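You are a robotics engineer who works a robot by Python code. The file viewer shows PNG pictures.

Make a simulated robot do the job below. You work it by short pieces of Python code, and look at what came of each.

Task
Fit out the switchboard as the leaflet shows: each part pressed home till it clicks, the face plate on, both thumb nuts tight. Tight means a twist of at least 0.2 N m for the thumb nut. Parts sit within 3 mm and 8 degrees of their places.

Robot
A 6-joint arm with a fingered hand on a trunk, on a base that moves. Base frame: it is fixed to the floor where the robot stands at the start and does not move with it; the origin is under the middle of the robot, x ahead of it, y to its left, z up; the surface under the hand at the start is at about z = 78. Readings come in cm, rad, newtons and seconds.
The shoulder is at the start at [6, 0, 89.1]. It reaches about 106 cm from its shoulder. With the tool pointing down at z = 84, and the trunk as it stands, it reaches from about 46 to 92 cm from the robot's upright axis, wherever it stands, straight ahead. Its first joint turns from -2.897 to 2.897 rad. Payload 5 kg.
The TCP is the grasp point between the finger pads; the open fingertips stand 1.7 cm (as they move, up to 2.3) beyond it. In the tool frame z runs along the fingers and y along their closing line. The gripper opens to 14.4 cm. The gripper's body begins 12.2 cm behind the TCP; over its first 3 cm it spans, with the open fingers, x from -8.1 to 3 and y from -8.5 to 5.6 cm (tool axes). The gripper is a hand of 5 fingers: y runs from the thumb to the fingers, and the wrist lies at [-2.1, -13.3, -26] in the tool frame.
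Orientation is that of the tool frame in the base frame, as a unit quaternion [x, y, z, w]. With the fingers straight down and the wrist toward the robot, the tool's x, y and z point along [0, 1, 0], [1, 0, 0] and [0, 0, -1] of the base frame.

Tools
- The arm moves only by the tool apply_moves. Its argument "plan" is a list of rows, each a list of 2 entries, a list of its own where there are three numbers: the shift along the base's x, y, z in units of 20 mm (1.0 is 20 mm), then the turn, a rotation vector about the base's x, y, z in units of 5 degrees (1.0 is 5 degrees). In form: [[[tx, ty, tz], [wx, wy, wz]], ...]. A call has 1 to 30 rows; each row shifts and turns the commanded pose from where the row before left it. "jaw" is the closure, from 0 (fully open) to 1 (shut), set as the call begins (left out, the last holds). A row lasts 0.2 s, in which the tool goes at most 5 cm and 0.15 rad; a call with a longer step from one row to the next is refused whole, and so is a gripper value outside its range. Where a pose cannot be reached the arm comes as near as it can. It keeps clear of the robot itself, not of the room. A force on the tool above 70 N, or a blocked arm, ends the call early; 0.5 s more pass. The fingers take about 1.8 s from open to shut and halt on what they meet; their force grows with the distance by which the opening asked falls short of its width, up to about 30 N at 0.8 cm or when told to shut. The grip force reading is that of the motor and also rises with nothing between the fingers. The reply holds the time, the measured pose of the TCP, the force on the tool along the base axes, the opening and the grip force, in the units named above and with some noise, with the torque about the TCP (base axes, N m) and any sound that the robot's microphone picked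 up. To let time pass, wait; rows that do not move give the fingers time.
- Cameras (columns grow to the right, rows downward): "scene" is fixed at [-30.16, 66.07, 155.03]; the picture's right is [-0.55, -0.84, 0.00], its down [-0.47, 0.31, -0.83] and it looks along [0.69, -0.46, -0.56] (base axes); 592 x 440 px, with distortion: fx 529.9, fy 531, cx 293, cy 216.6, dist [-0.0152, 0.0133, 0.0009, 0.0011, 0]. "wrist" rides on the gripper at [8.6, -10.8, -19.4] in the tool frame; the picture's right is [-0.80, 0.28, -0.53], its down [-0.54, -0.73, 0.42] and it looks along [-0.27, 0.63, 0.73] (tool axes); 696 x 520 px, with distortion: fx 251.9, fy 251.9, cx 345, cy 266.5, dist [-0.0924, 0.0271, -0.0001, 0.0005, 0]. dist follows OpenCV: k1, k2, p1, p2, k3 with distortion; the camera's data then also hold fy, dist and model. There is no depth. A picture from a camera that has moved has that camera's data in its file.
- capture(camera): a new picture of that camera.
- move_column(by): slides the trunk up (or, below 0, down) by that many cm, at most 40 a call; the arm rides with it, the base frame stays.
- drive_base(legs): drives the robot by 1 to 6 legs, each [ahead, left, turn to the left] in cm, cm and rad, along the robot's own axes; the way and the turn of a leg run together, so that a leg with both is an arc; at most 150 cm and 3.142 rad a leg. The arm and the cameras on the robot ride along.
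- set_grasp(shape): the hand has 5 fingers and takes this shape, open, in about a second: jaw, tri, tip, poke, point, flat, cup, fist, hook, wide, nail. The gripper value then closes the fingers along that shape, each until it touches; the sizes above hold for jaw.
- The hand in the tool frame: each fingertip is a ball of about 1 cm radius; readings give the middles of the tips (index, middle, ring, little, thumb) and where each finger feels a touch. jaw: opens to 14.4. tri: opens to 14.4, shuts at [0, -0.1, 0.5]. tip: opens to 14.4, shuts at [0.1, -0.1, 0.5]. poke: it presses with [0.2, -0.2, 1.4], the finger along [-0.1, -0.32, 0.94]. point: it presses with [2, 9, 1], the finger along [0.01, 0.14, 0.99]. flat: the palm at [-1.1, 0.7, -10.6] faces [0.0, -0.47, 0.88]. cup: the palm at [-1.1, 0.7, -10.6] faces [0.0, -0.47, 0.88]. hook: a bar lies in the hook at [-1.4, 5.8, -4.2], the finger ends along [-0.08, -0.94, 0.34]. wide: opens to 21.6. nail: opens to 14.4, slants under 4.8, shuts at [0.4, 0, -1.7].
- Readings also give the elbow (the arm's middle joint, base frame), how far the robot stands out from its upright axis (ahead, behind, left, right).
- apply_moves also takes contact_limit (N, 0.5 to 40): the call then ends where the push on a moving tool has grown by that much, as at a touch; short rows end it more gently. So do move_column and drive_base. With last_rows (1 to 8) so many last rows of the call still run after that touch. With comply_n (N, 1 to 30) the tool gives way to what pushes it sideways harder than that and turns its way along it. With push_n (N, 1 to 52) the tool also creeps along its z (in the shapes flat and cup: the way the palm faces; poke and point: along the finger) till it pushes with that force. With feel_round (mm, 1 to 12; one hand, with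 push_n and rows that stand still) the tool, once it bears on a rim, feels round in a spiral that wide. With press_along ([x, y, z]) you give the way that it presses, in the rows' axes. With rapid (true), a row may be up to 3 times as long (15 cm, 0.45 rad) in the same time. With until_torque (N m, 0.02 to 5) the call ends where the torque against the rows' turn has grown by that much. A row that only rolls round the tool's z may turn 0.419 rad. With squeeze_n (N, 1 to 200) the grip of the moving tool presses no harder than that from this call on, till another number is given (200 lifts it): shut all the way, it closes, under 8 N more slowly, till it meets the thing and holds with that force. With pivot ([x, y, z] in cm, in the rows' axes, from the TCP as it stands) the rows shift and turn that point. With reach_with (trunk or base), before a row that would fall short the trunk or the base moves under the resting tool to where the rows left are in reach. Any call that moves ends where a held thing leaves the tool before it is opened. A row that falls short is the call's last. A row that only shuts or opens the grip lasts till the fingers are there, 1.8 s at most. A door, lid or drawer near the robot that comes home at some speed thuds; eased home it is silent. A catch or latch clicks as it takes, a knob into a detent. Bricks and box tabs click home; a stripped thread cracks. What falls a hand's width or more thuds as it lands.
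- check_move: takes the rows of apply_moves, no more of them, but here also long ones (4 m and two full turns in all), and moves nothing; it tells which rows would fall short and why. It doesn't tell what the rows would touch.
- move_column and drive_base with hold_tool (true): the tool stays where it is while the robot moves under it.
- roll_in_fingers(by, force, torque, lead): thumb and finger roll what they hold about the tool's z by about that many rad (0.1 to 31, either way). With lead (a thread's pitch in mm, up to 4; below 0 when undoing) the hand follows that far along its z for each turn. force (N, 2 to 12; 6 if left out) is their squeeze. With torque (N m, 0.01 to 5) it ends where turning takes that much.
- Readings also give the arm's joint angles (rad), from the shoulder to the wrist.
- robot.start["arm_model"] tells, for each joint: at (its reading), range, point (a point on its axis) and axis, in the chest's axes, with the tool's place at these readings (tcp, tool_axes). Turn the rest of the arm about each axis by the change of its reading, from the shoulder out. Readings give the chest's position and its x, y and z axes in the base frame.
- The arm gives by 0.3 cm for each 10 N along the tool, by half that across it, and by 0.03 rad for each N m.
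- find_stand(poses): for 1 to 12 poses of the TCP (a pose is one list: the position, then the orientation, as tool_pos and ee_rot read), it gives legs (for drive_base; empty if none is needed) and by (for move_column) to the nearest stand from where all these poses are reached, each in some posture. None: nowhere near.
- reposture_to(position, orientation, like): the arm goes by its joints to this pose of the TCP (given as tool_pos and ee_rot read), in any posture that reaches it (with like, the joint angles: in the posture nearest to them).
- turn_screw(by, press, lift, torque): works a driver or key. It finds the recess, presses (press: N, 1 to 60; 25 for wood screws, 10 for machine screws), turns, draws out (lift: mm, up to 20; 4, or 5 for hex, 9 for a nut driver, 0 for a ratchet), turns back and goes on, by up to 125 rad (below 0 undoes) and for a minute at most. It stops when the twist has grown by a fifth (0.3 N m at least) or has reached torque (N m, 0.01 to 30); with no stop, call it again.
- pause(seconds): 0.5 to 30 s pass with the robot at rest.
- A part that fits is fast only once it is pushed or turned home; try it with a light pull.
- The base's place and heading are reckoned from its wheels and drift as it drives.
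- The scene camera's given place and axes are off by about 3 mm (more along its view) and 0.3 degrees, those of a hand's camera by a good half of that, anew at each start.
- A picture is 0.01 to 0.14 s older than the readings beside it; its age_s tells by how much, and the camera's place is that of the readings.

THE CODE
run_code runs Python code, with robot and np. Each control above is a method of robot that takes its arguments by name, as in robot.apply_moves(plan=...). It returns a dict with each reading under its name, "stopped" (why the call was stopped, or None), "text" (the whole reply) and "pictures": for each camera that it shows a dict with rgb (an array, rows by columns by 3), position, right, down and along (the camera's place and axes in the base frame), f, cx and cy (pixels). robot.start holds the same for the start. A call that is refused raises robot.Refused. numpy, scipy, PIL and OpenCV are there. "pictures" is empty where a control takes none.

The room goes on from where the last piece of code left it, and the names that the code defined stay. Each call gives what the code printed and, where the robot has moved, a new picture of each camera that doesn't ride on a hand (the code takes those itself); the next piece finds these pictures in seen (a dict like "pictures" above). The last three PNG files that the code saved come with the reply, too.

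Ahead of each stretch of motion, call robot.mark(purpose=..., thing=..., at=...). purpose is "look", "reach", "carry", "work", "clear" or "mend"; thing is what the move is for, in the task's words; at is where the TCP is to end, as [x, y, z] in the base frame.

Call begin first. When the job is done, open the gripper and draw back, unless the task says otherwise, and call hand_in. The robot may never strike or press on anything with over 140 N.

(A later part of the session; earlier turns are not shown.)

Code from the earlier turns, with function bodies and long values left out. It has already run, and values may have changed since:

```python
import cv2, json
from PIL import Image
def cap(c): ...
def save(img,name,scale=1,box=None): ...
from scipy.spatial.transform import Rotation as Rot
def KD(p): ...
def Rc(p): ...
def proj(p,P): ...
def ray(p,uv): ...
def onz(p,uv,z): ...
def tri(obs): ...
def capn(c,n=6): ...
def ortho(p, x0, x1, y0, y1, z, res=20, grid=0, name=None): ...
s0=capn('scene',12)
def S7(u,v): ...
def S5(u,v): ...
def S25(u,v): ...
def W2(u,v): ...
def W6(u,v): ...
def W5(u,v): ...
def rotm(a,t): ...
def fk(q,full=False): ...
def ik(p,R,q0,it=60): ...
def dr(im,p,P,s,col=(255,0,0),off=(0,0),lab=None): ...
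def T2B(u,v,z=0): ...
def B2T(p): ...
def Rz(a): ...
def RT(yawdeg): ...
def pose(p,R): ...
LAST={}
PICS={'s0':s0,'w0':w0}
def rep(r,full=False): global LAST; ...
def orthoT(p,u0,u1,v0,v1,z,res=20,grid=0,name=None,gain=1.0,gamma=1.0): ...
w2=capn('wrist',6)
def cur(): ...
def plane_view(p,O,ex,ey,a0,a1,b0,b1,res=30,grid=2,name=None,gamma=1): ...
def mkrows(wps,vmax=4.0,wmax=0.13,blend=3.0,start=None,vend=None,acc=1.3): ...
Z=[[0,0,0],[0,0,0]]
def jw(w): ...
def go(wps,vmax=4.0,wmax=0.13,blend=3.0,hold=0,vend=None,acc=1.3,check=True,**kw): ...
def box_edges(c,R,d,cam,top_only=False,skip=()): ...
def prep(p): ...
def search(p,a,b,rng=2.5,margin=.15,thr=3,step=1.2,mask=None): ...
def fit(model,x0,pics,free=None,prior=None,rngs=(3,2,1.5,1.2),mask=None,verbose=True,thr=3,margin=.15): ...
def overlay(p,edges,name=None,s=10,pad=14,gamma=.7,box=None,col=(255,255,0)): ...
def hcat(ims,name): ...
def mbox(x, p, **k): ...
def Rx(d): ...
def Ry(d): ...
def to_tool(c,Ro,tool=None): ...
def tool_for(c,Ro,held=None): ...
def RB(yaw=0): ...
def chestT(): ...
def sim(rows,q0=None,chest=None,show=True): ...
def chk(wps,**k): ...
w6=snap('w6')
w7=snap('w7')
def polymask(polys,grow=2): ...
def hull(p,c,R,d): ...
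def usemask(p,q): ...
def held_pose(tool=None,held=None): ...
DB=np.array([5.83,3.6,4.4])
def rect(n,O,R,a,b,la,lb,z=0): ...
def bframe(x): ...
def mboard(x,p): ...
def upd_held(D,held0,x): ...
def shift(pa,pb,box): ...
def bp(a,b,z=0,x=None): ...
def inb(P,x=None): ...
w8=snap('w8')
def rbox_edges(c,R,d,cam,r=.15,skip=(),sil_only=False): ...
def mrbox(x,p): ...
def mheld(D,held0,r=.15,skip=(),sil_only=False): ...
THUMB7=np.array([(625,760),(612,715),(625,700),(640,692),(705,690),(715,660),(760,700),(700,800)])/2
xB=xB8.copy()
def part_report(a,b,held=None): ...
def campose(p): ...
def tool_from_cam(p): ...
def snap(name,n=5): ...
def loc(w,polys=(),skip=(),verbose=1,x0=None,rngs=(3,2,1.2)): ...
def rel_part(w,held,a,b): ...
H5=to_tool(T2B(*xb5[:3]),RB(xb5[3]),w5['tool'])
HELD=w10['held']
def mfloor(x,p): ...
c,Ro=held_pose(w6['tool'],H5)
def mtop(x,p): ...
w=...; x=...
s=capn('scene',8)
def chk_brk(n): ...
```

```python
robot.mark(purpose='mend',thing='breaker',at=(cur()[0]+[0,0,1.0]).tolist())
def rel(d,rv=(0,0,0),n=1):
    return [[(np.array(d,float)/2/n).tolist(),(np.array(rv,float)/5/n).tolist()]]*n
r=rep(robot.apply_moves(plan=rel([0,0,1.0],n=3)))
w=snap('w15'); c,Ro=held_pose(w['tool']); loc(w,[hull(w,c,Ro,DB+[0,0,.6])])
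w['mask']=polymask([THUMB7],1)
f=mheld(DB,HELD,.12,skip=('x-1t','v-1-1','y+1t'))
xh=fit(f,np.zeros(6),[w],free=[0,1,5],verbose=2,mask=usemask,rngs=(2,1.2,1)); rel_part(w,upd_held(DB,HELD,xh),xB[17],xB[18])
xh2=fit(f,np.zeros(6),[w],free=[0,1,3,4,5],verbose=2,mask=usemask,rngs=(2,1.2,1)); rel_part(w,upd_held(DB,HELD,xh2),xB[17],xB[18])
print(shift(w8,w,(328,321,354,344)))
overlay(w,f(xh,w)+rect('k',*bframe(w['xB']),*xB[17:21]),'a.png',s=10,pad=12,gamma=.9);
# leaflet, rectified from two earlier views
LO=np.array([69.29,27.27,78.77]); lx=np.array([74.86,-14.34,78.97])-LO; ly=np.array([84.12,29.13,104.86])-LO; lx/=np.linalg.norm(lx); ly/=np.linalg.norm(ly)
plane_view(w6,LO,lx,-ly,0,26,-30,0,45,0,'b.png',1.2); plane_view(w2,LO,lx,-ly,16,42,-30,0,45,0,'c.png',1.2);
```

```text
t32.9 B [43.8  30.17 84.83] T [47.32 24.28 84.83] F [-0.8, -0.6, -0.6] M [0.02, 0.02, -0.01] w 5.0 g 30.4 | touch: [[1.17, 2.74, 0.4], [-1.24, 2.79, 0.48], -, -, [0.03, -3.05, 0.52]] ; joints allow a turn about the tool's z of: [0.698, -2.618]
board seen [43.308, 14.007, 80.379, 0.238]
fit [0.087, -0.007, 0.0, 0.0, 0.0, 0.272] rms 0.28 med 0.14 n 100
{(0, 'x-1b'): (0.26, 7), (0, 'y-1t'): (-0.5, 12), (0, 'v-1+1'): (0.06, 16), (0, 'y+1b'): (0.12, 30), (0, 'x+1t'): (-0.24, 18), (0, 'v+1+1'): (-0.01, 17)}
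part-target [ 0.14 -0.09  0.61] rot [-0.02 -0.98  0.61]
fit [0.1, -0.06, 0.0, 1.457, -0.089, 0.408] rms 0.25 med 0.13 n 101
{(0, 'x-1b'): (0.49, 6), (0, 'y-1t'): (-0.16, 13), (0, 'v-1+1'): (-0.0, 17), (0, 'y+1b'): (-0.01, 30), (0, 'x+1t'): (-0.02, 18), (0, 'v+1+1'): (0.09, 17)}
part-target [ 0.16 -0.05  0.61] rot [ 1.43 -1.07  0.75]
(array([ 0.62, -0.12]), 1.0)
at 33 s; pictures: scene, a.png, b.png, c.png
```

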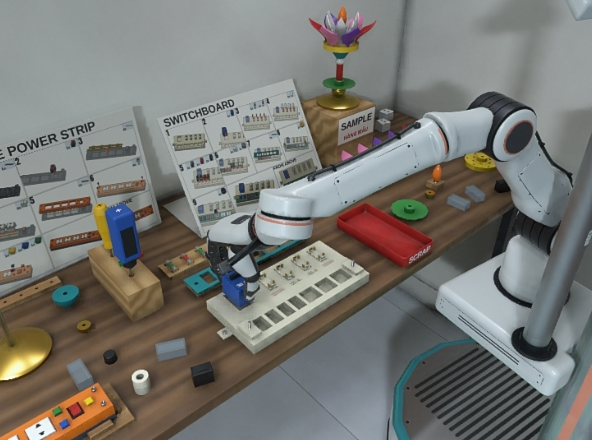

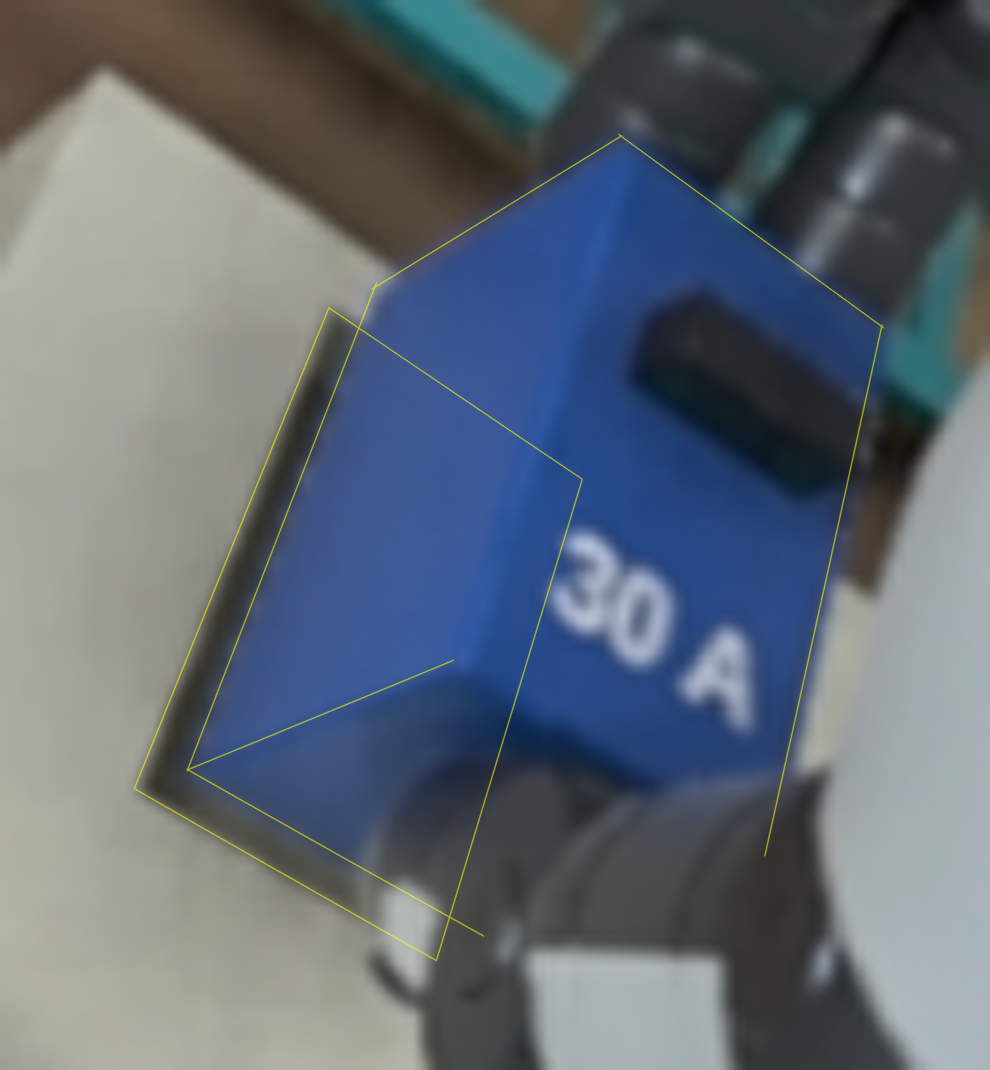

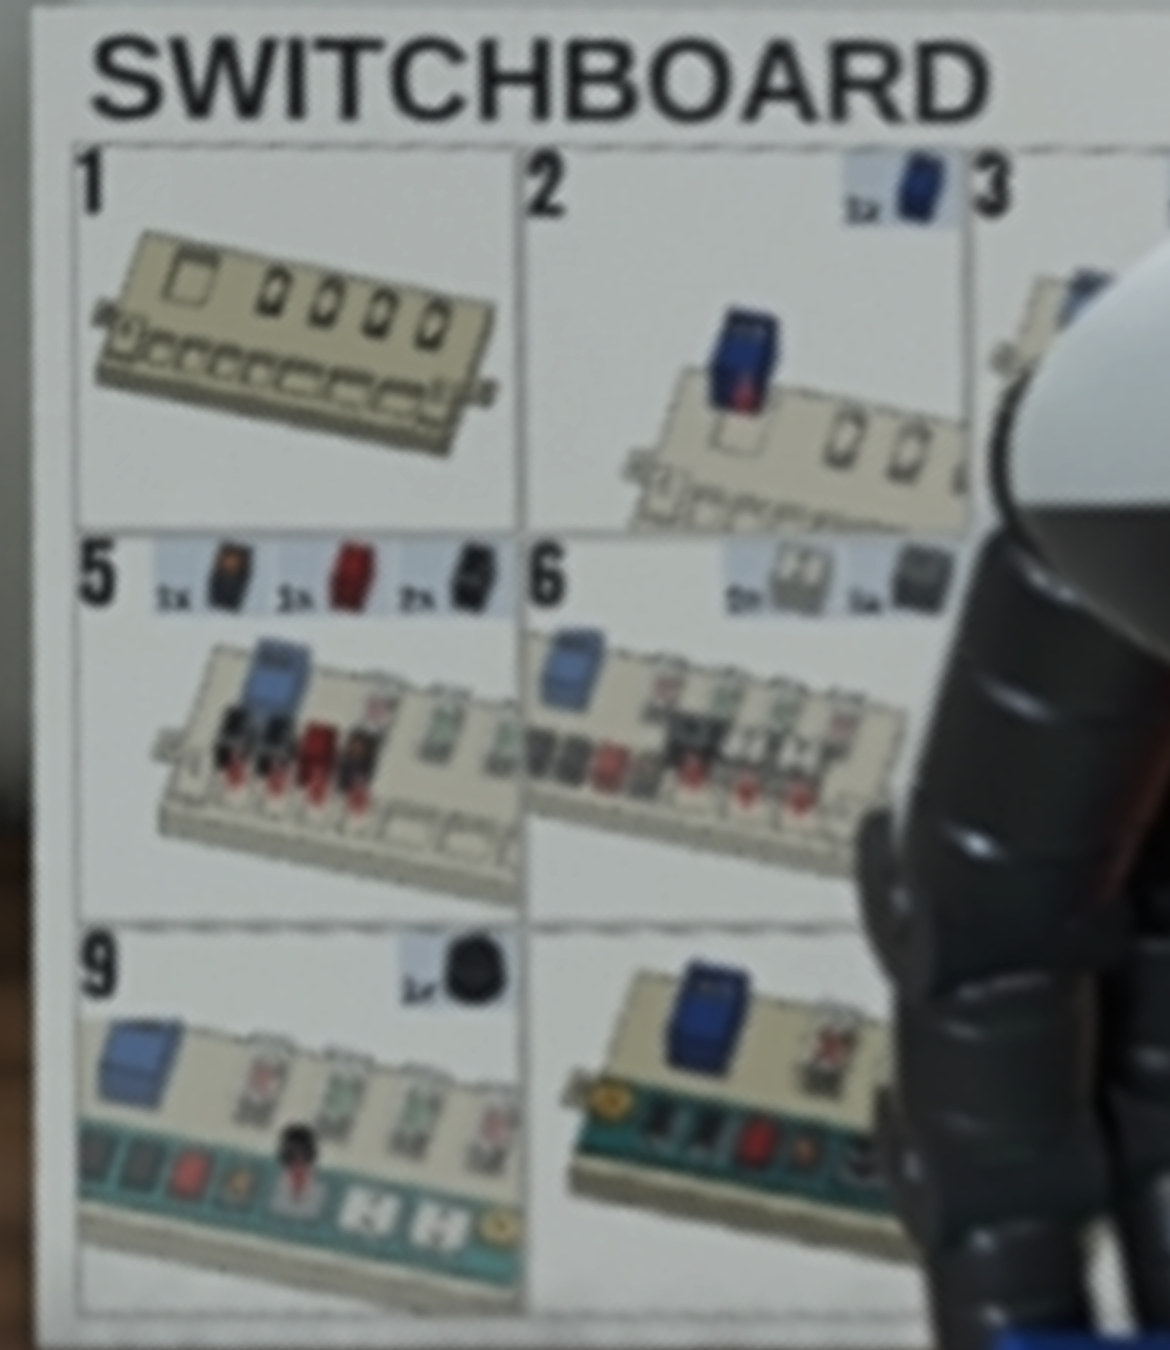

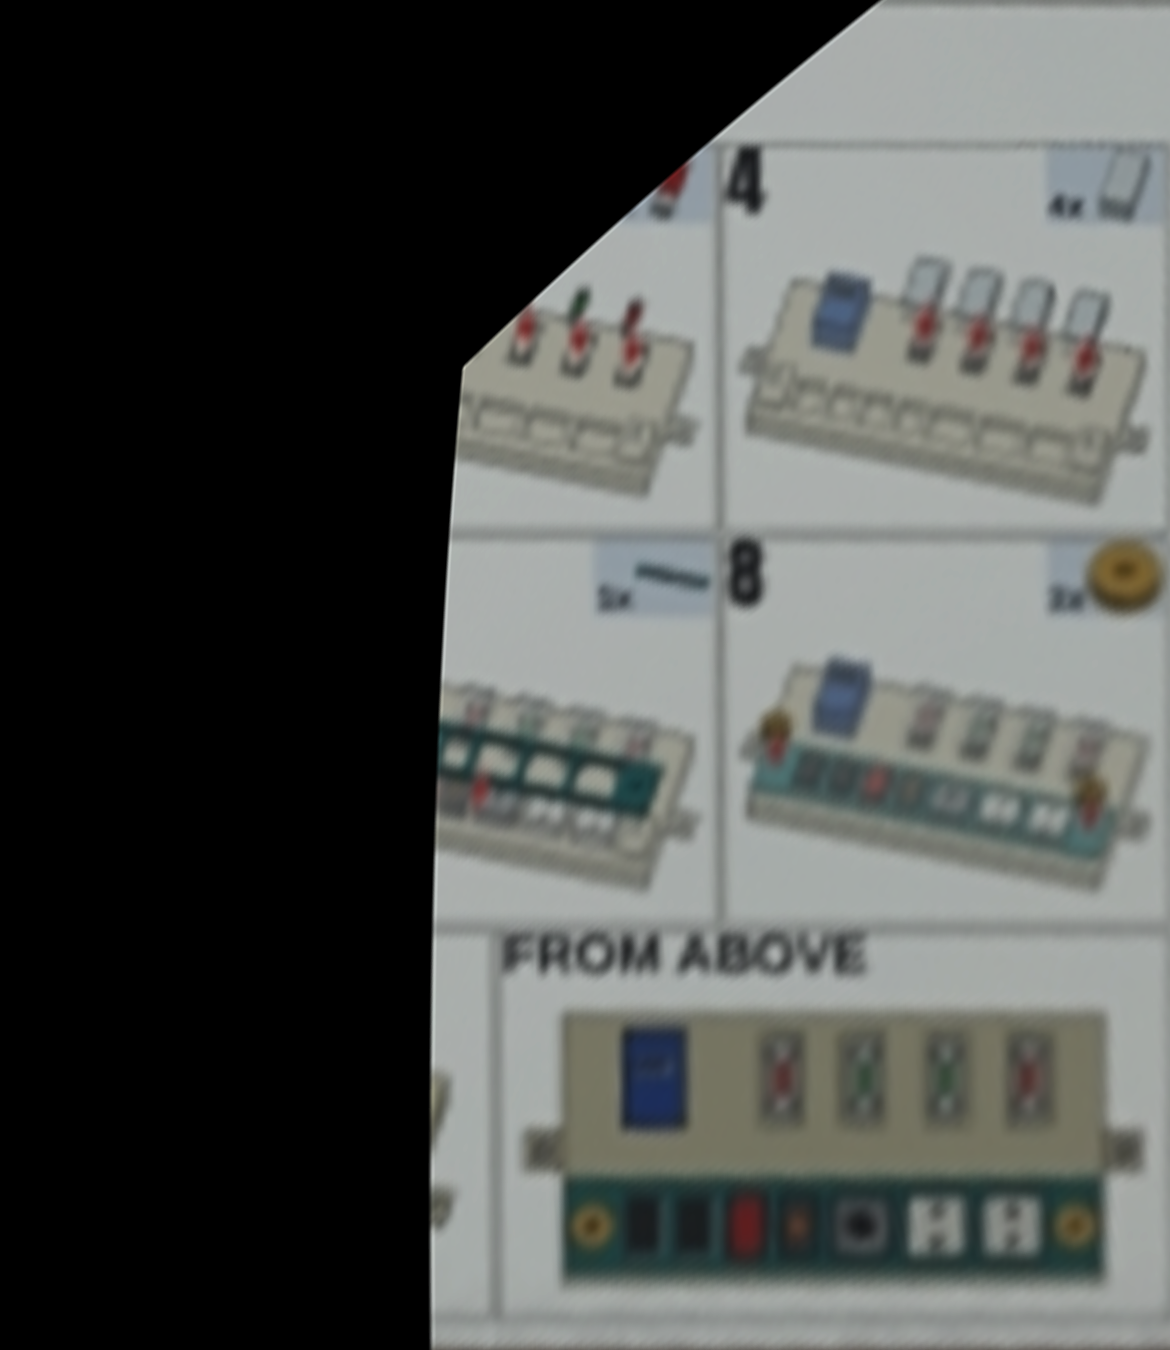

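```python
HELD=upd_held(DB,HELD,(2*xh+xh2)/3)
def corr(w,held,a,b,z,Rloc=np.eye(3)):
    """TCP shift and turn (base axes) that bring the held part's origin to (a,b,z) of the board as seen in w"""
    O,Rb=bframe(w['xB']); pt,Rt=tool_for(O+Rb@[a,b,z],Rb@Rloc,held); p,R=w['tool']
    return pt-p,np.degrees(Rot.from_matrix(Rt@R.T).as_rotvec())
d,rv=corr(w,HELD,xB[17],xB[18],.35); print(d,rv)
robot.mark(purpose='work',thing='breaker',at=(cur()[0]-[0,0,2]).tolist())
r=rep(robot.apply_moves(plan=rel(d,rv,2)+rel([0,0,-1.9],n=8),contact_limit=10))
w=snap('w16'); c,Ro=held_pose(w['tool']); loc(w,[hull(w,c,Ro,DB+[0,0,.6])]); rel_part(w,HELD,xB[17],xB[18])
overlay(w,rbox_edges(c,Ro,DB,w['position'])+rect('k',*bframe(w['xB']),*xB[17:21]),'a.png',s=8,pad=20,gamma=.9);
```

```text
[-0.09  0.1  -0.26] [-0.59  0.94 -0.66]
t35.0 B [43.74 30.44 84.03] T [47.3  24.55 84.03] F [2.6, 0.1, -0.8] M [0.0, -0.06, -0.04] w 4.93 g 29.8 | touch: [[1.12, 2.78, 0.51], [-1.11, 2.9, 0.5], -, -, [-0.07, -2.9, 0.43]] ; joints allow a turn about the tool's z of: [0.698, -2.618] ; stopped in row 8: the force on the tool changed by as much as was asked; the commanded pose now lies on the row's line, as far along as the tool got
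board seen [43.359, 14.068, 80.288, 0.244]
part-target [ 0.    0.04 -0.07] rot [ 0.16 -0.1   0.03]
at 35 s; pictures: scene, a.png
```

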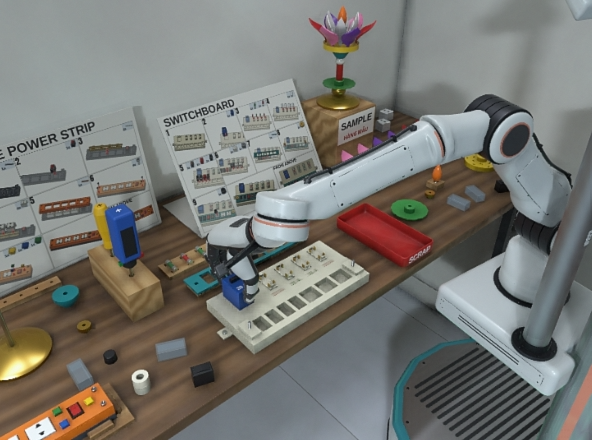

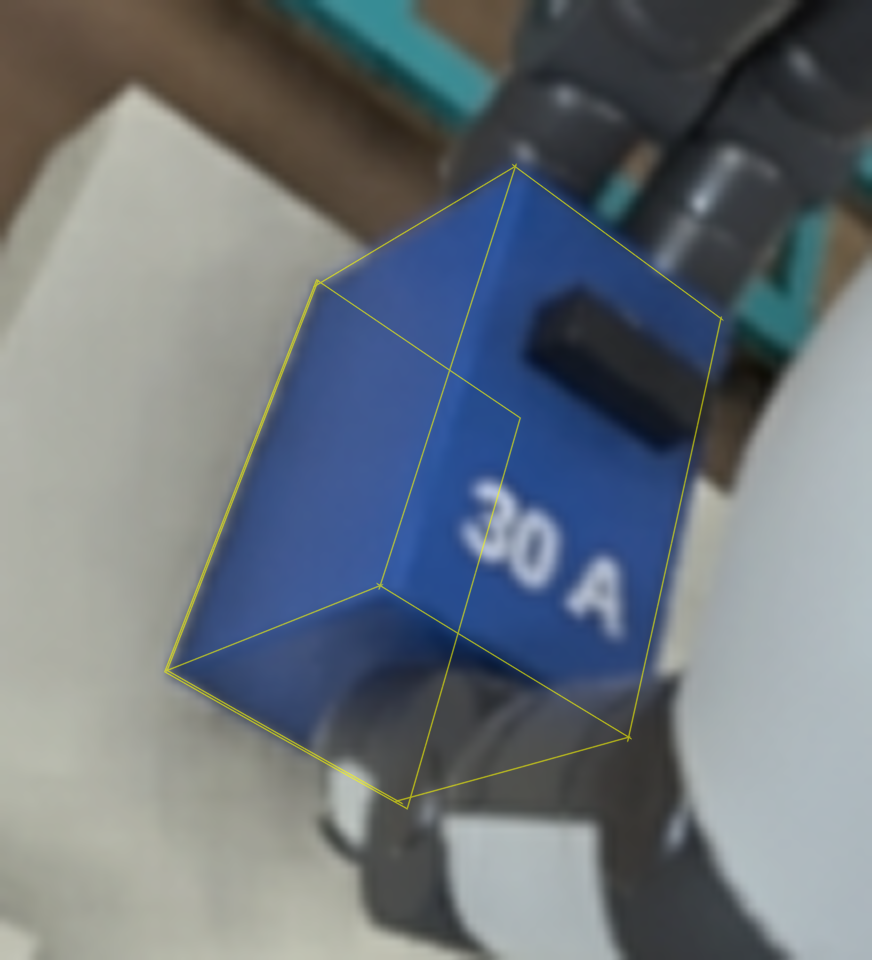

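```python
r=rep(robot.apply_moves(plan=rel([.06,-.03,0])+[Z]*5,push_n=10,press_along=[0,0,-1]))
w=snap('w17'); c,Ro=held_pose(w['tool']); loc(w,[hull(w,c,Ro,DB+[0,0,.6])]); rel_part(w,HELD,xB[17],xB[18])
r=rep(robot.apply_moves(plan=[Z]*7,push_n=35,press_along=[0,0,-1]))
chk_brk('w18')
```

```text
t36.4 B [43.61 30.45 82.84] T [47.17 24.58 82.84] F [2.7, 1.8, 8.9] M [-0.07, -0.01, -0.08] w 4.92 g 29.8 | mean force: [1.9, 1.59, 3.22] ; touch: [[1.24, 2.89, 0.48], [-1.22, 2.89, 0.53], -, -, [-0.1, -2.85, 0.52]] ; joints allow a turn about the tool's z of: [0.698, -2.618] ; heard: snap
board seen [43.227, 14.049, 80.344, 0.241]
part-target [ 0.03  0.03 -1.34] rot [ 0.25 -0.01  0.1 ]
t38.0 B [43.69 30.51 82.87] T [47.26 24.63 82.87] F [0.1, -3.8, 33.5] M [-0.1, 0.11, -0.17] w 5.08 g 30.3 | mean force: [0.25, -2.03, 28.52] ; touch: [[1.08, 2.77, 0.49], [-1.14, 2.87, 0.46], -, -, [-0.22, -2.96, 0.38]] ; joints allow a turn about the tool's z of: [0.698, -2.618]
board seen [43.294, 14.061, 80.276, 0.254]
part-target [ 0.06  0.17 -1.42] rot [ 0.8  -0.3  -0.13]
fit [0.0, 0.0, -1.133, 0.0, 0.0, 0.0] rms 0.65 med 0.25 n 84
at 38 s; pictures: scene, a.png
```

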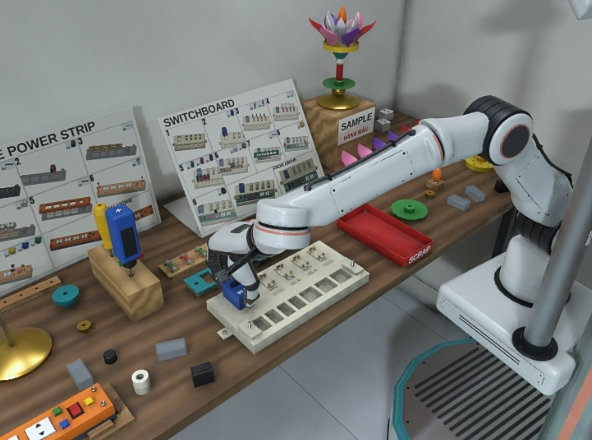

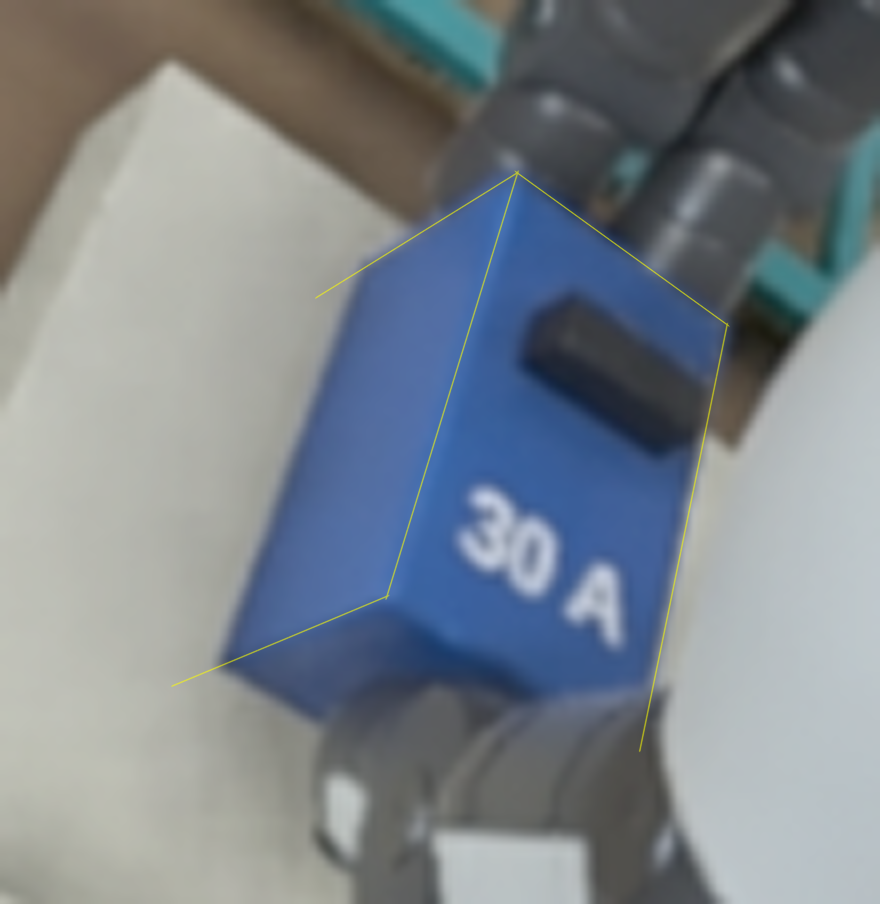

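```python
r=rep(robot.apply_moves(plan=rel([0,0,1.0],n=3)+[Z]))
r=rep(robot.apply_moves(plan=[Z]*4,push_n=3,press_along=[0,0,1]))
chk_brk('w19')
```

```text
t38.9 B [43.7  30.5  82.92] T [47.26 24.62 82.92] F [0.7, -0.7, 16.5] M [-0.04, 0.07, -0.08] w 5.04 g 30.4 | touch: [[1.15, 2.82, 0.49], [-1.22, 2.84, 0.49], -, -, [-0.09, -3.01, 0.42]] ; joints allow a turn about the tool's z of: [0.698, -2.618]
t40.2 B [43.62 30.37 83.45] T [47.17 24.5  83.45] F [3.3, 0.5, -0.7] M [-0.01, -0.04, -0.02] w 4.98 g 29.6 | mean force: [1.9, 1.26, 1.95] ; touch: [[1.28, 2.78, 0.44], [-1.18, 2.94, 0.51], -, -, [-0.11, -2.99, 0.44]] ; joints allow a turn about the tool's z of: [0.698, -2.618] ; heard: pop
board seen [43.325, 14.057, 80.367, 0.22]
part-target [ 0.01  0.06 -0.67] rot [ 0.53  0.03 -0.2 ]
fit [0.0, 0.0, -0.565, 0.0, 0.0, 0.0] rms 0.34 med 0.21 n 86
at 40 s; pictures: scene, a.png
```

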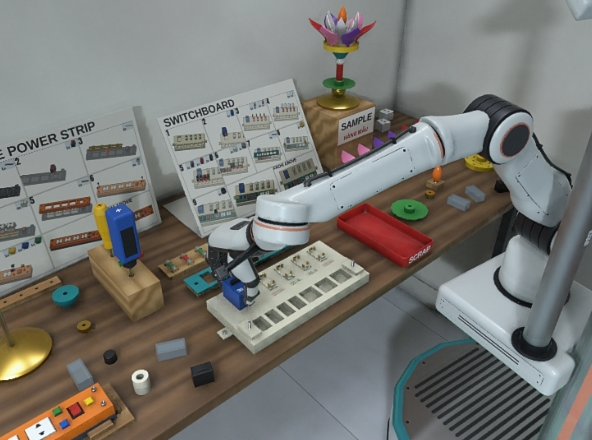

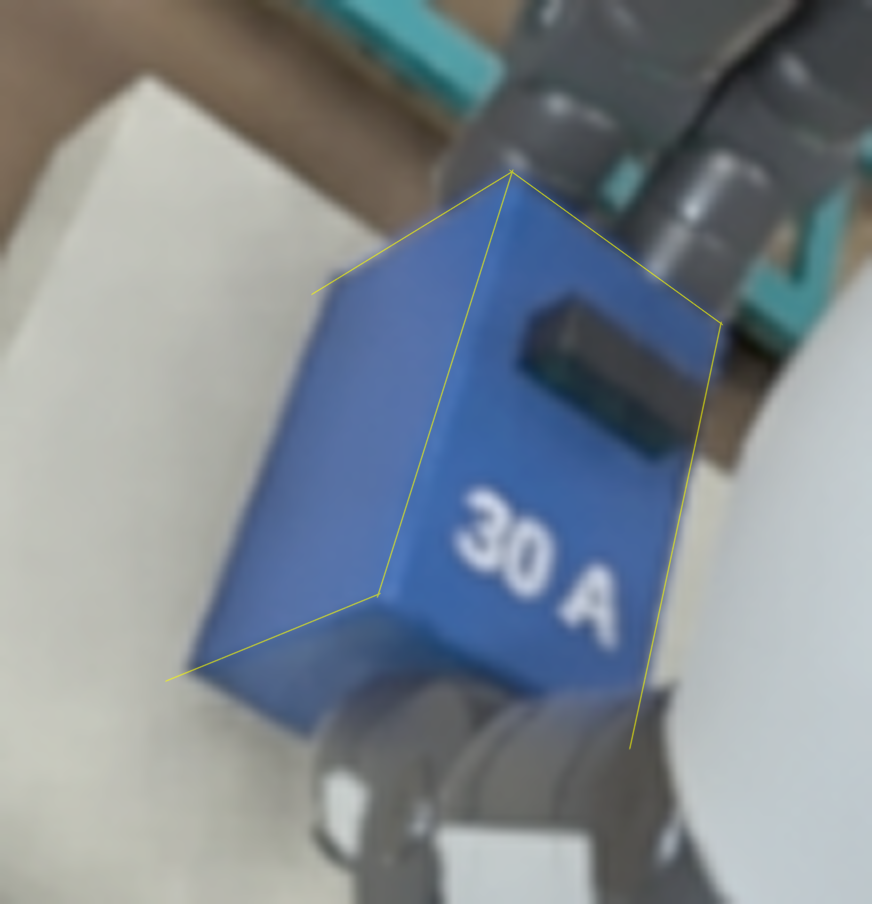

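```python
robot.mark(purpose='mend',thing='breaker',at=(cur()[0]-[0,0,.7]).tolist())
r=rep(robot.apply_moves(plan=rel([.08,0,0])+[Z]*5,push_n=12,press_along=[0,0,-1]))
chk_brk('w20')
```

```text
t41.5 B [43.77 30.43 82.84] T [47.32 24.54 82.84] F [-0.4, -0.9, 12.2] M [0.0, 0.06, -0.11] w 4.96 g 30.1 | mean force: [-0.62, 0.5, 8.28] ; touch: [[1.23, 2.89, 0.42], [-1.2, 2.95, 0.56], -, -, [-0.07, -2.97, 0.38]] ; joints allow a turn about the tool's z of: [0.698, -2.618] ; heard: snap
board seen [43.221, 14.028, 80.258, 0.284]
part-target [ 0.06  0.11 -1.35] rot [ 0.58 -0.03 -0.22]
fit [0.0, 0.0, -1.15, 0.0, 0.0, 0.0] rms 0.57 med 0.20 n 78
at 42 s; pictures: scene, a.png
```

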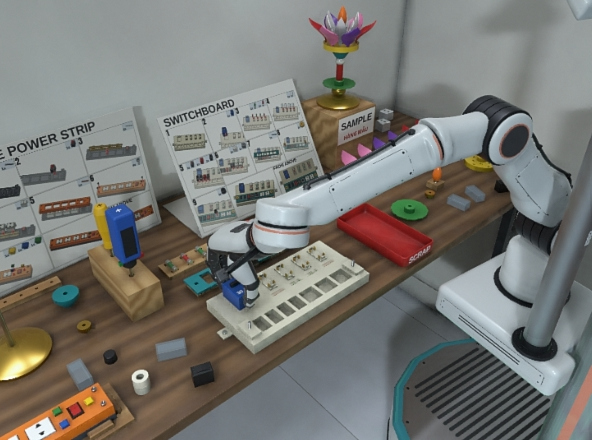

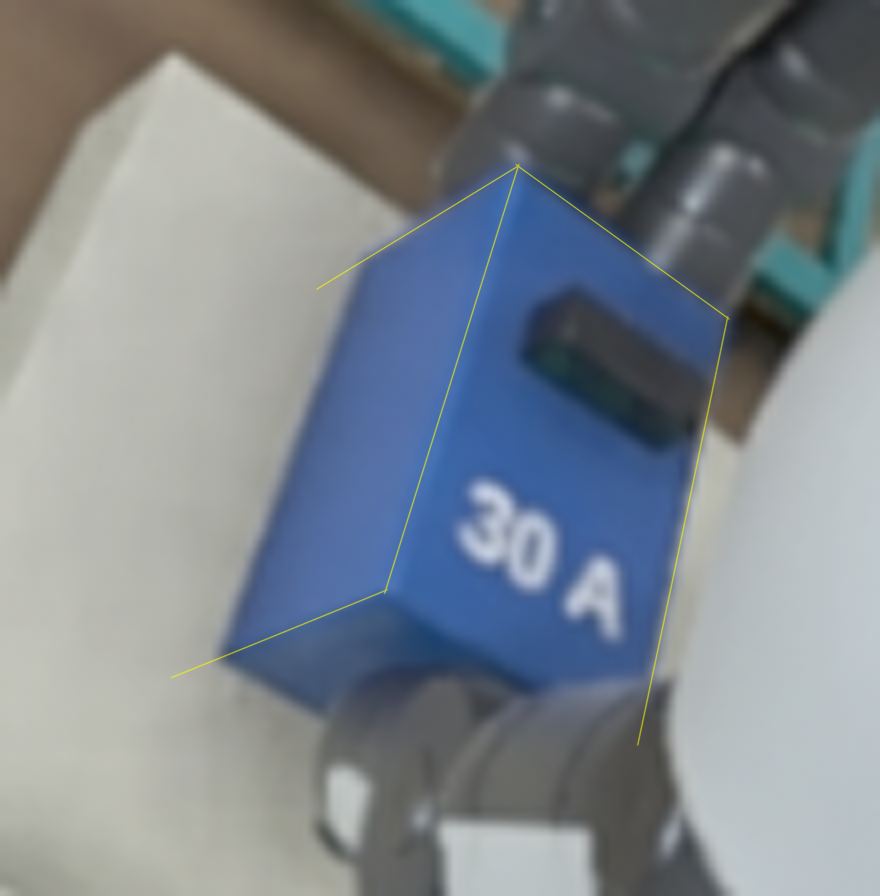

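```python
robot.mark(purpose='work',thing='breaker',at=cur()[0].tolist())
r=rep(robot.apply_moves(plan=rel([0,0,.45],n=2)+[Z]*3))
fz=r['mean force'][2]
k=max(15,(12.2-fz)/.45); dz=float(np.clip((fz+1+2.0)/k,0,.5)); print(k,dz)
r=rep(robot.apply_moves(plan=rel([0,0,dz],n=2)+[Z]*3))
```

```text
t42.6 B [43.77 30.42 82.87] T [47.32 24.53 82.87] F [-0.2, -0.8, 3.7] M [0.01, 0.0, -0.03] w 4.95 g 30.1 | mean force: [-0.36, -0.36, 4.03] ; touch: [[1.15, 2.84, 0.51], [-1.2, 2.92, 0.46], -, -, [-0.11, -3.03, 0.45]] ; joints allow a turn about the tool's z of: [0.698, -2.618]
18.15555555555555 0.3872093023255815
t43.7 B [43.69 30.44 82.91] T [47.25 24.56 82.91] F [-0.6, 2.6, -2.5] M [0.03, 0.01, -0.01] w 4.96 g 30.0 | mean force: [-0.52, 2.66, -2.18] ; touch: [[1.21, 2.83, 0.48], [-1.17, 2.93, 0.52], -, -, [-0.12, -2.98, 0.39]] ; joints allow a turn about the tool's z of: [0.698, -2.618]
at 44 s; pictures: scene
```

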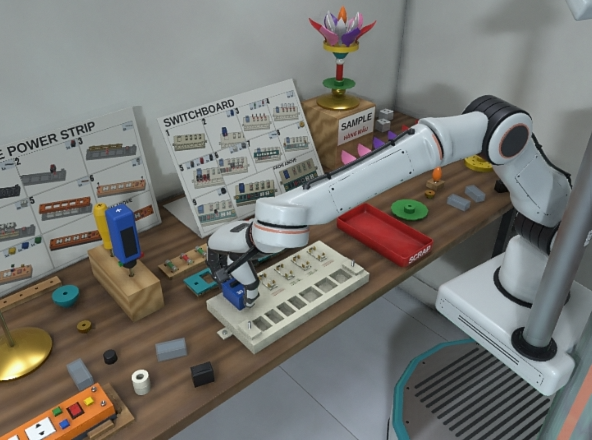

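```python
def zoom(p,P,half,s=12,gamma=1):
    uv=proj(p,P)[0]; b=(int(uv[0]-half[0]),int(uv[1]-half[1]),int(uv[0]+half[0]),int(uv[1]+half[1]))
    b=(max(b[0],0),max(b[1],0),b[2],b[3])
    im=p['rgb'][b[1]:b[3],b[0]:b[2]]; im=(255*(im/255.)**gamma).astype(np.uint8)
    return cv2.resize(im,None,fx=s,fy=s,interpolation=cv2.INTER_CUBIC),b
for i,(w,P,h,s) in enumerate([(w6,T2B(65.5,22.7,80),(70,52),10),(w7,T2B(65.5,26.5,80),(35,30),12)]):
    im,b=zoom(w,P,h,s); print(b); Image.fromarray(im).save('ab'[i]+'.png')
im1,b1=zoom(w7,bp(4.13,-9,.5),(30,30),12,1.5); im2,b2=zoom(w6,bp(4.13,-11.3,.5),(28,30),12,1.5); print(b1,b2); hcat([im1,im2],'c.png')
```

```text
(108, 155, 248, 259)
(292, 207, 362, 267)
(378, 372, 438, 432) (212, 383, 268, 443)
at 44 s; pictures: a.png, b.png, c.png
```

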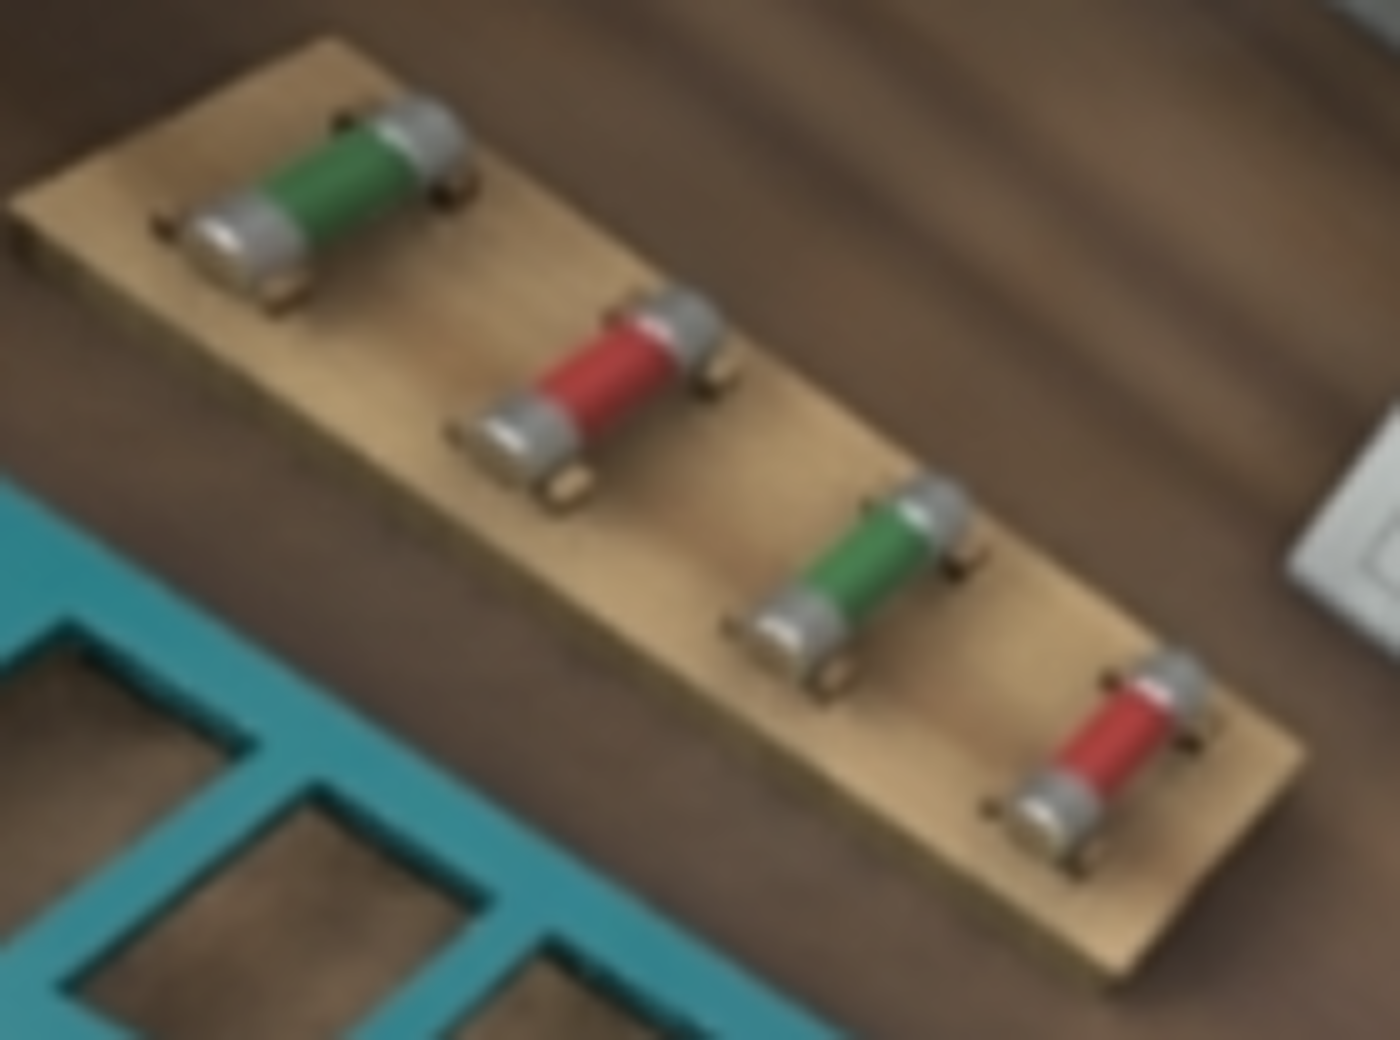

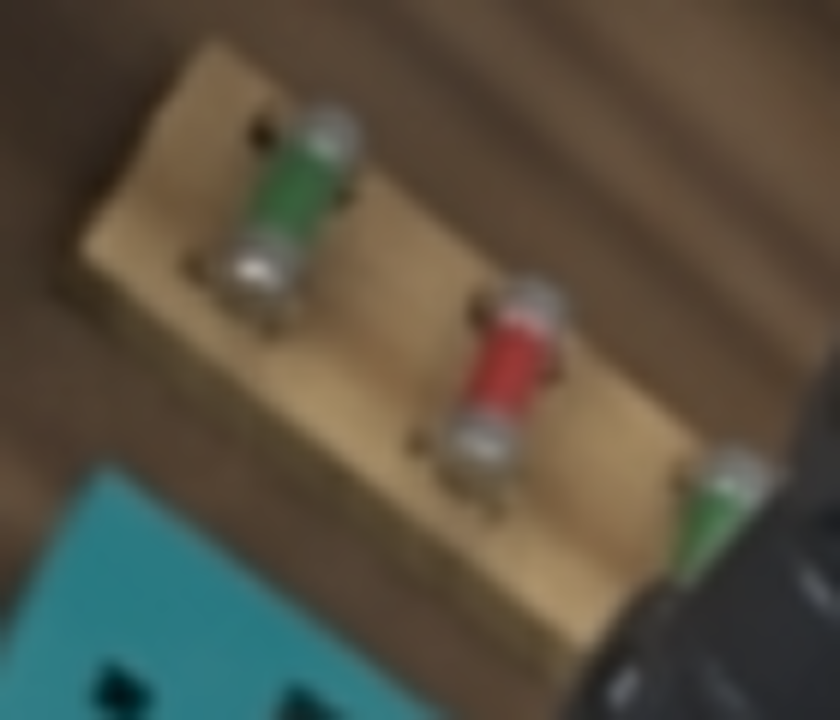

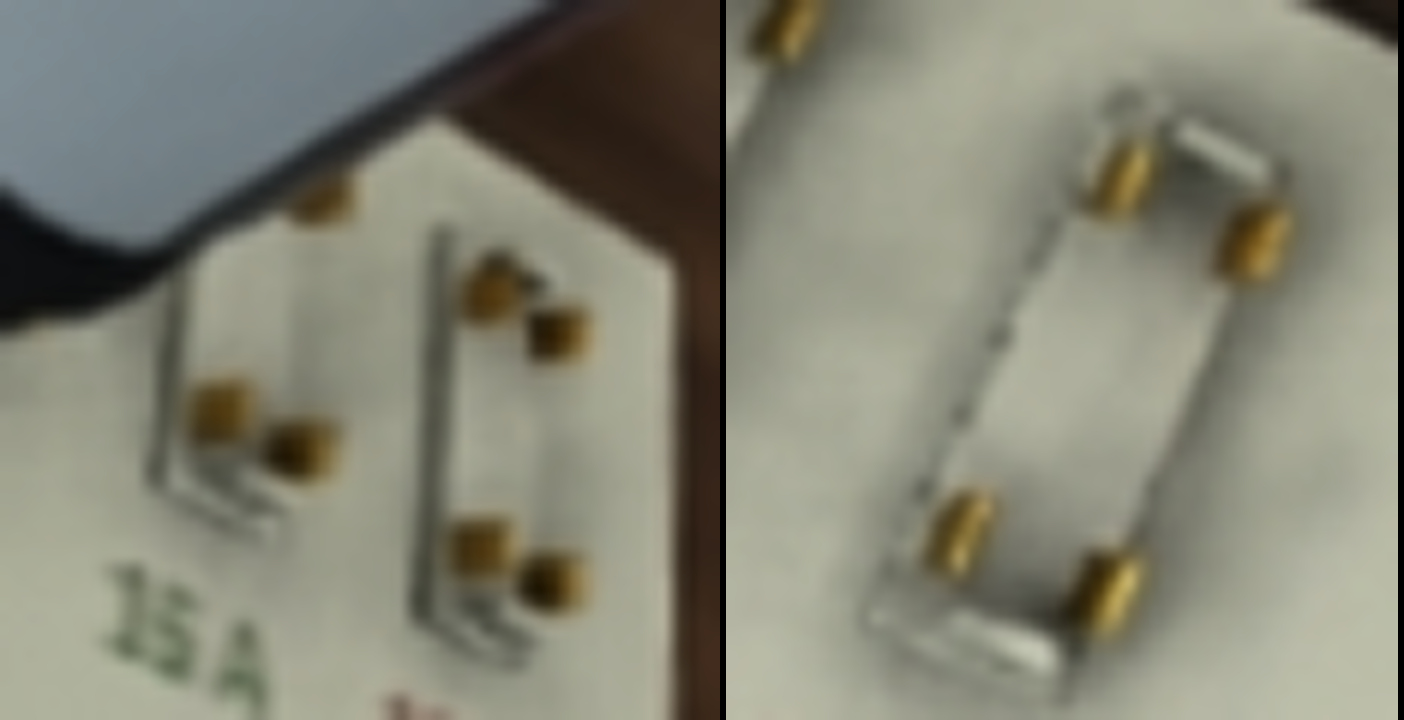

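```python
def px(b,s,u,v): return (b[0]+(u+.5)/s-.5,b[1]+(v+.5)/s-.5)
A=lambda u,v:px((108,155),10,u,v); B_=lambda u,v:px((292,207),12,u,v); C1=lambda u,v:px((378,372),12,u,v); C2=lambda u,v:px((212,383),12,u-726,v)
for n,a,b in [('rack NL',A(8,205),B_(78,245)),('rack FL',A(332,36),B_(212,38)),('green mid',A(338,188),B_(295,200)),('red mid',A(606,378),B_(510,368))]:
    X,e=tri([(w6,a),(w7,b)]); print(n,B2T(X),e)
for n,a,b in [('clip NL',C2(965,535),C1(485,548)),('clip NR',C2(1108,592),C1(553,582)),('clip FL',C2(1122,180),C1(490,292)),('clip FR',C2(1256,243),C1(560,333)),('plinth NL top',C2(868,612),C1(432,615)),('stop N',C2(1005,645),C1(500,632))]:
    X,e=tri([(w6,a),(w7,b)]); print(n,inb(X,w6['xB']),e)
def cyl_edges(c,ax,r,L,cam,n=''):
    v=cam-c; v=v-(v@ax)*ax; dist=np.linalg.norm(v); v/=dist; s=np.cross(ax,v); out=[]
    for k in(-1,1):
        o=r*(k*s*np.sqrt(1-(r/dist)**2)+v*r/dist); out.append((n+'s%+d'%k,c+o-ax*L/2,c+o+ax*L/2))
    return out
def arc_edges(c,ax,r,cam,n,a0=-60,a1=60,k=3):
    v=cam-c; v=v-(v@ax)*ax; v/=np.linalg.norm(v); s=np.cross(ax,v); t=np.radians(np.linspace(a0,a1,k+1))
    P=[c+r*(np.cos(a)*v+np.sin(a)*s) for a in t]; return [(n+str(i),P[i],P[i+1]) for i in range(k)]
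def fuse_edges(c,ax,r,Lb,cam,n=''):
    return cyl_edges(c,ax,r,Lb,cam,n)+arc_edges(c+ax*Lb/2,ax,r,cam,n+'a')+arc_edges(c-ax*Lb/2,ax,r,cam,n+'b')
def mfuses(x,p): # u,v0,z,yaw,pitch,r,Lb, v's
    ax=RB(x[3])[:,0]; E=[]
    for i in p['fi']: E+=fuse_edges(T2B(x[7+2*i],x[8+2*i],x[2]),ax,x[5],x[6],p['position'],'f%d'%i)
    return E
w6['fi']=range(4); w7['fi']=(0,1)
xf=fit(mfuses,[0,0,79.7,.2,0,.48,2.0,66,28.8,66,24.9,66,21,66,17.1],[w6,w7],free=[2,3,5,6]+list(range(7,15)),verbose=1,rngs=(4,3,2,1.2))
overlay(w6,mfuses(xf,w6),'a.png',s=10,pad=12,gamma=1);
```

```text
rack NL [64.22 31.25 78.82] [[0.1, -0.5], [-0.1, 0.4]]
rack FL [69.26 31.18 78.96] [[0.0, -0.1], [-0.0, 0.1]]
green mid [66.88 29.15 79.53] [[0.1, -0.5], [-0.1, 0.4]]
red mid [66.94 25.27 79.58] [[0.2, -0.7], [-0.2, 0.6]]
clip NL [  2.65 -10.83   0.81] [[0.0, -0.3], [0.0, 0.2]]
clip NR [  2.67 -12.24   0.77] [[0.1, -0.4], [0.1, 0.3]]
clip FL [  5.69 -10.78   0.76] [[0.0, -0.3], [0.0, 0.2]]
clip FR [  5.67 -12.21   0.79] [[0.0, -0.3], [0.0, 0.2]]
plinth NL top [  1.86 -10.51   0.31] [[-0.0, 0.2], [-0.0, -0.1]]
stop N [  2.01 -11.72   0.39] [[-0.0, 0.1], [-0.0, -0.1]]
fit [0.0, 0.0, 79.617, 3.484, 0.0, 0.345, 2.878, 66.148, 29.159, 66.162, 25.264, 66.181, 21.287, 66.18, 17.25] rms 0.50 med 0.23 n 172
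at 44 s; pictures: a.png
```

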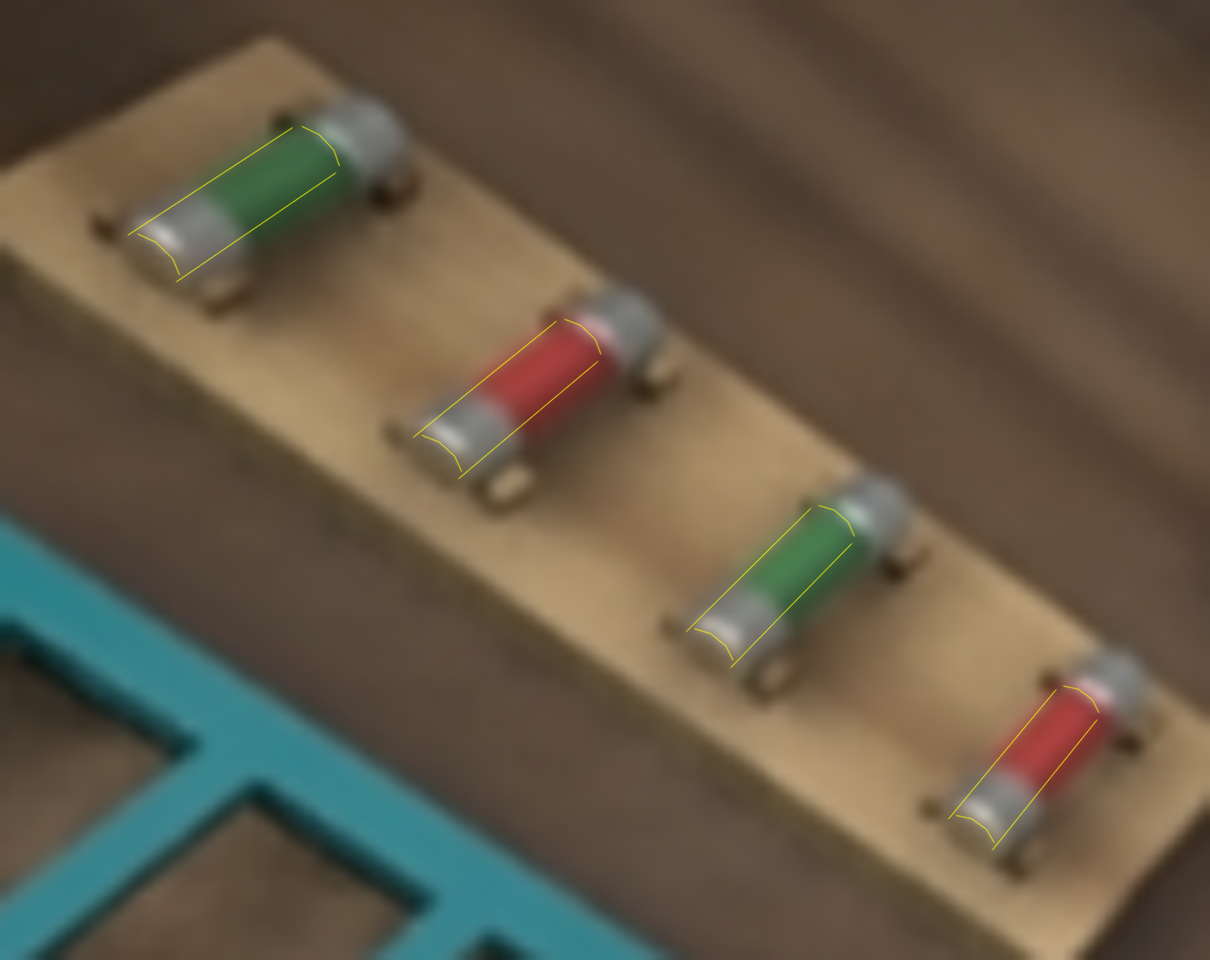

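```python
xf=fit(mfuses,[0,0,79.43,.2,0,.49,2.0,66.8,29.2,66.8,25.3,66.8,21.3,66.8,17.3],[w6,w7],free=[2,3,5,6]+list(range(7,15)),verbose=1,rngs=(2,1.5,1.2))
overlay(w6,mfuses(xf,w6),'a.png',s=8,pad=12,gamma=1);
for n,obs in [('block top NR',[(w7,W2(546,414)),(s0,S25(403,708))]),('block top NL',[(w7,W2(442,329)),(s0,S25(320,740))]),('block bot NR',[(w7,W2(501,467)),(s0,S25(411,765))]),('block top FR',[(w7,W2(640,291)),(w6,W2(305,162))]),
   ('blue hole',[(w7,W2(536,332)),(s0,S25(328,687))]),('blue top',[(w7,W2(698,105)),(s0,S25(296,525))]),('red lever tip',[(w7,W2(606,326)),(w6,W2(48,110))]),('yellow hole',[(w6,W2(176,122)),(s0,S25(279,641))]),
   ('leaf BL',[(w6,W2(472,424)),(s0,S5(260,838))]),('leaf2 BR',[(w6,W2(503,323)),(w7,W2(727,403))]),('nut L',[(w7,W2(339,273)),(s0,S25(210,812))]),('teal',[(w7,W2(439,219)),(s0,S25(163,733))]),('knob',[(w7,W2(207,353)),(s0,S25(274,884))])]:
    X,e=tri(obs); print(n,B2T(X),e)
save(w7,'b.png',5,(170,20,400,260))
```

```text
fit [0.0, 0.0, 79.433, 0.45, 0.0, 0.472, 1.871, 66.72, 29.17, 66.717, 25.234, 66.728, 21.23, 66.74, 17.207] rms 0.26 med 0.11 n 121
block top NR [59.05 36.08 83.39] [[-1.1, 1.6], [-0.6, -1.0]]
block top NL [58.47 43.44 84.39] [[-0.0, 0.1], [-0.0, -0.0]]
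block bot NR [58.99 36.28 76.99] [[-0.1, 0.4], [-0.2, -0.2]]
block top FR [76.76 36.39 84.99] [[-0.4, 1.3], [0.1, -1.9]]
blue hole [64.31 39.9  84.11] [[-0.1, 0.1], [-0.0, -0.1]]
blue top [ 63.73  39.71 100.49] [[-2.0, 0.2], [0.4, -0.9]]
red lever tip [63.23 36.58 88.72] [[-0.0, 0.1], [-0.0, -0.2]]
yellow hole [72.27 40.44 84.39] [[0.2, -0.5], [0.2, 0.2]]
leaf BL [73.22 17.5  77.82] [[0.5, -1.4], [0.7, 0.7]]
leaf2 BR [84.73 21.7  78.61] [[0.0, -0.1], [-0.0, 0.1]]
nut L [62.55 51.89 78.9 ] [[0.2, -0.3], [0.1, 0.2]]
teal [72.56 51.52 80.25] [[-0.1, 0.1], [-0.0, -0.1]]
knob [52.06 51.23 78.99] [[0.4, -1.2], [0.5, 0.5]]
at 44 s; pictures: a.png, b.png
```

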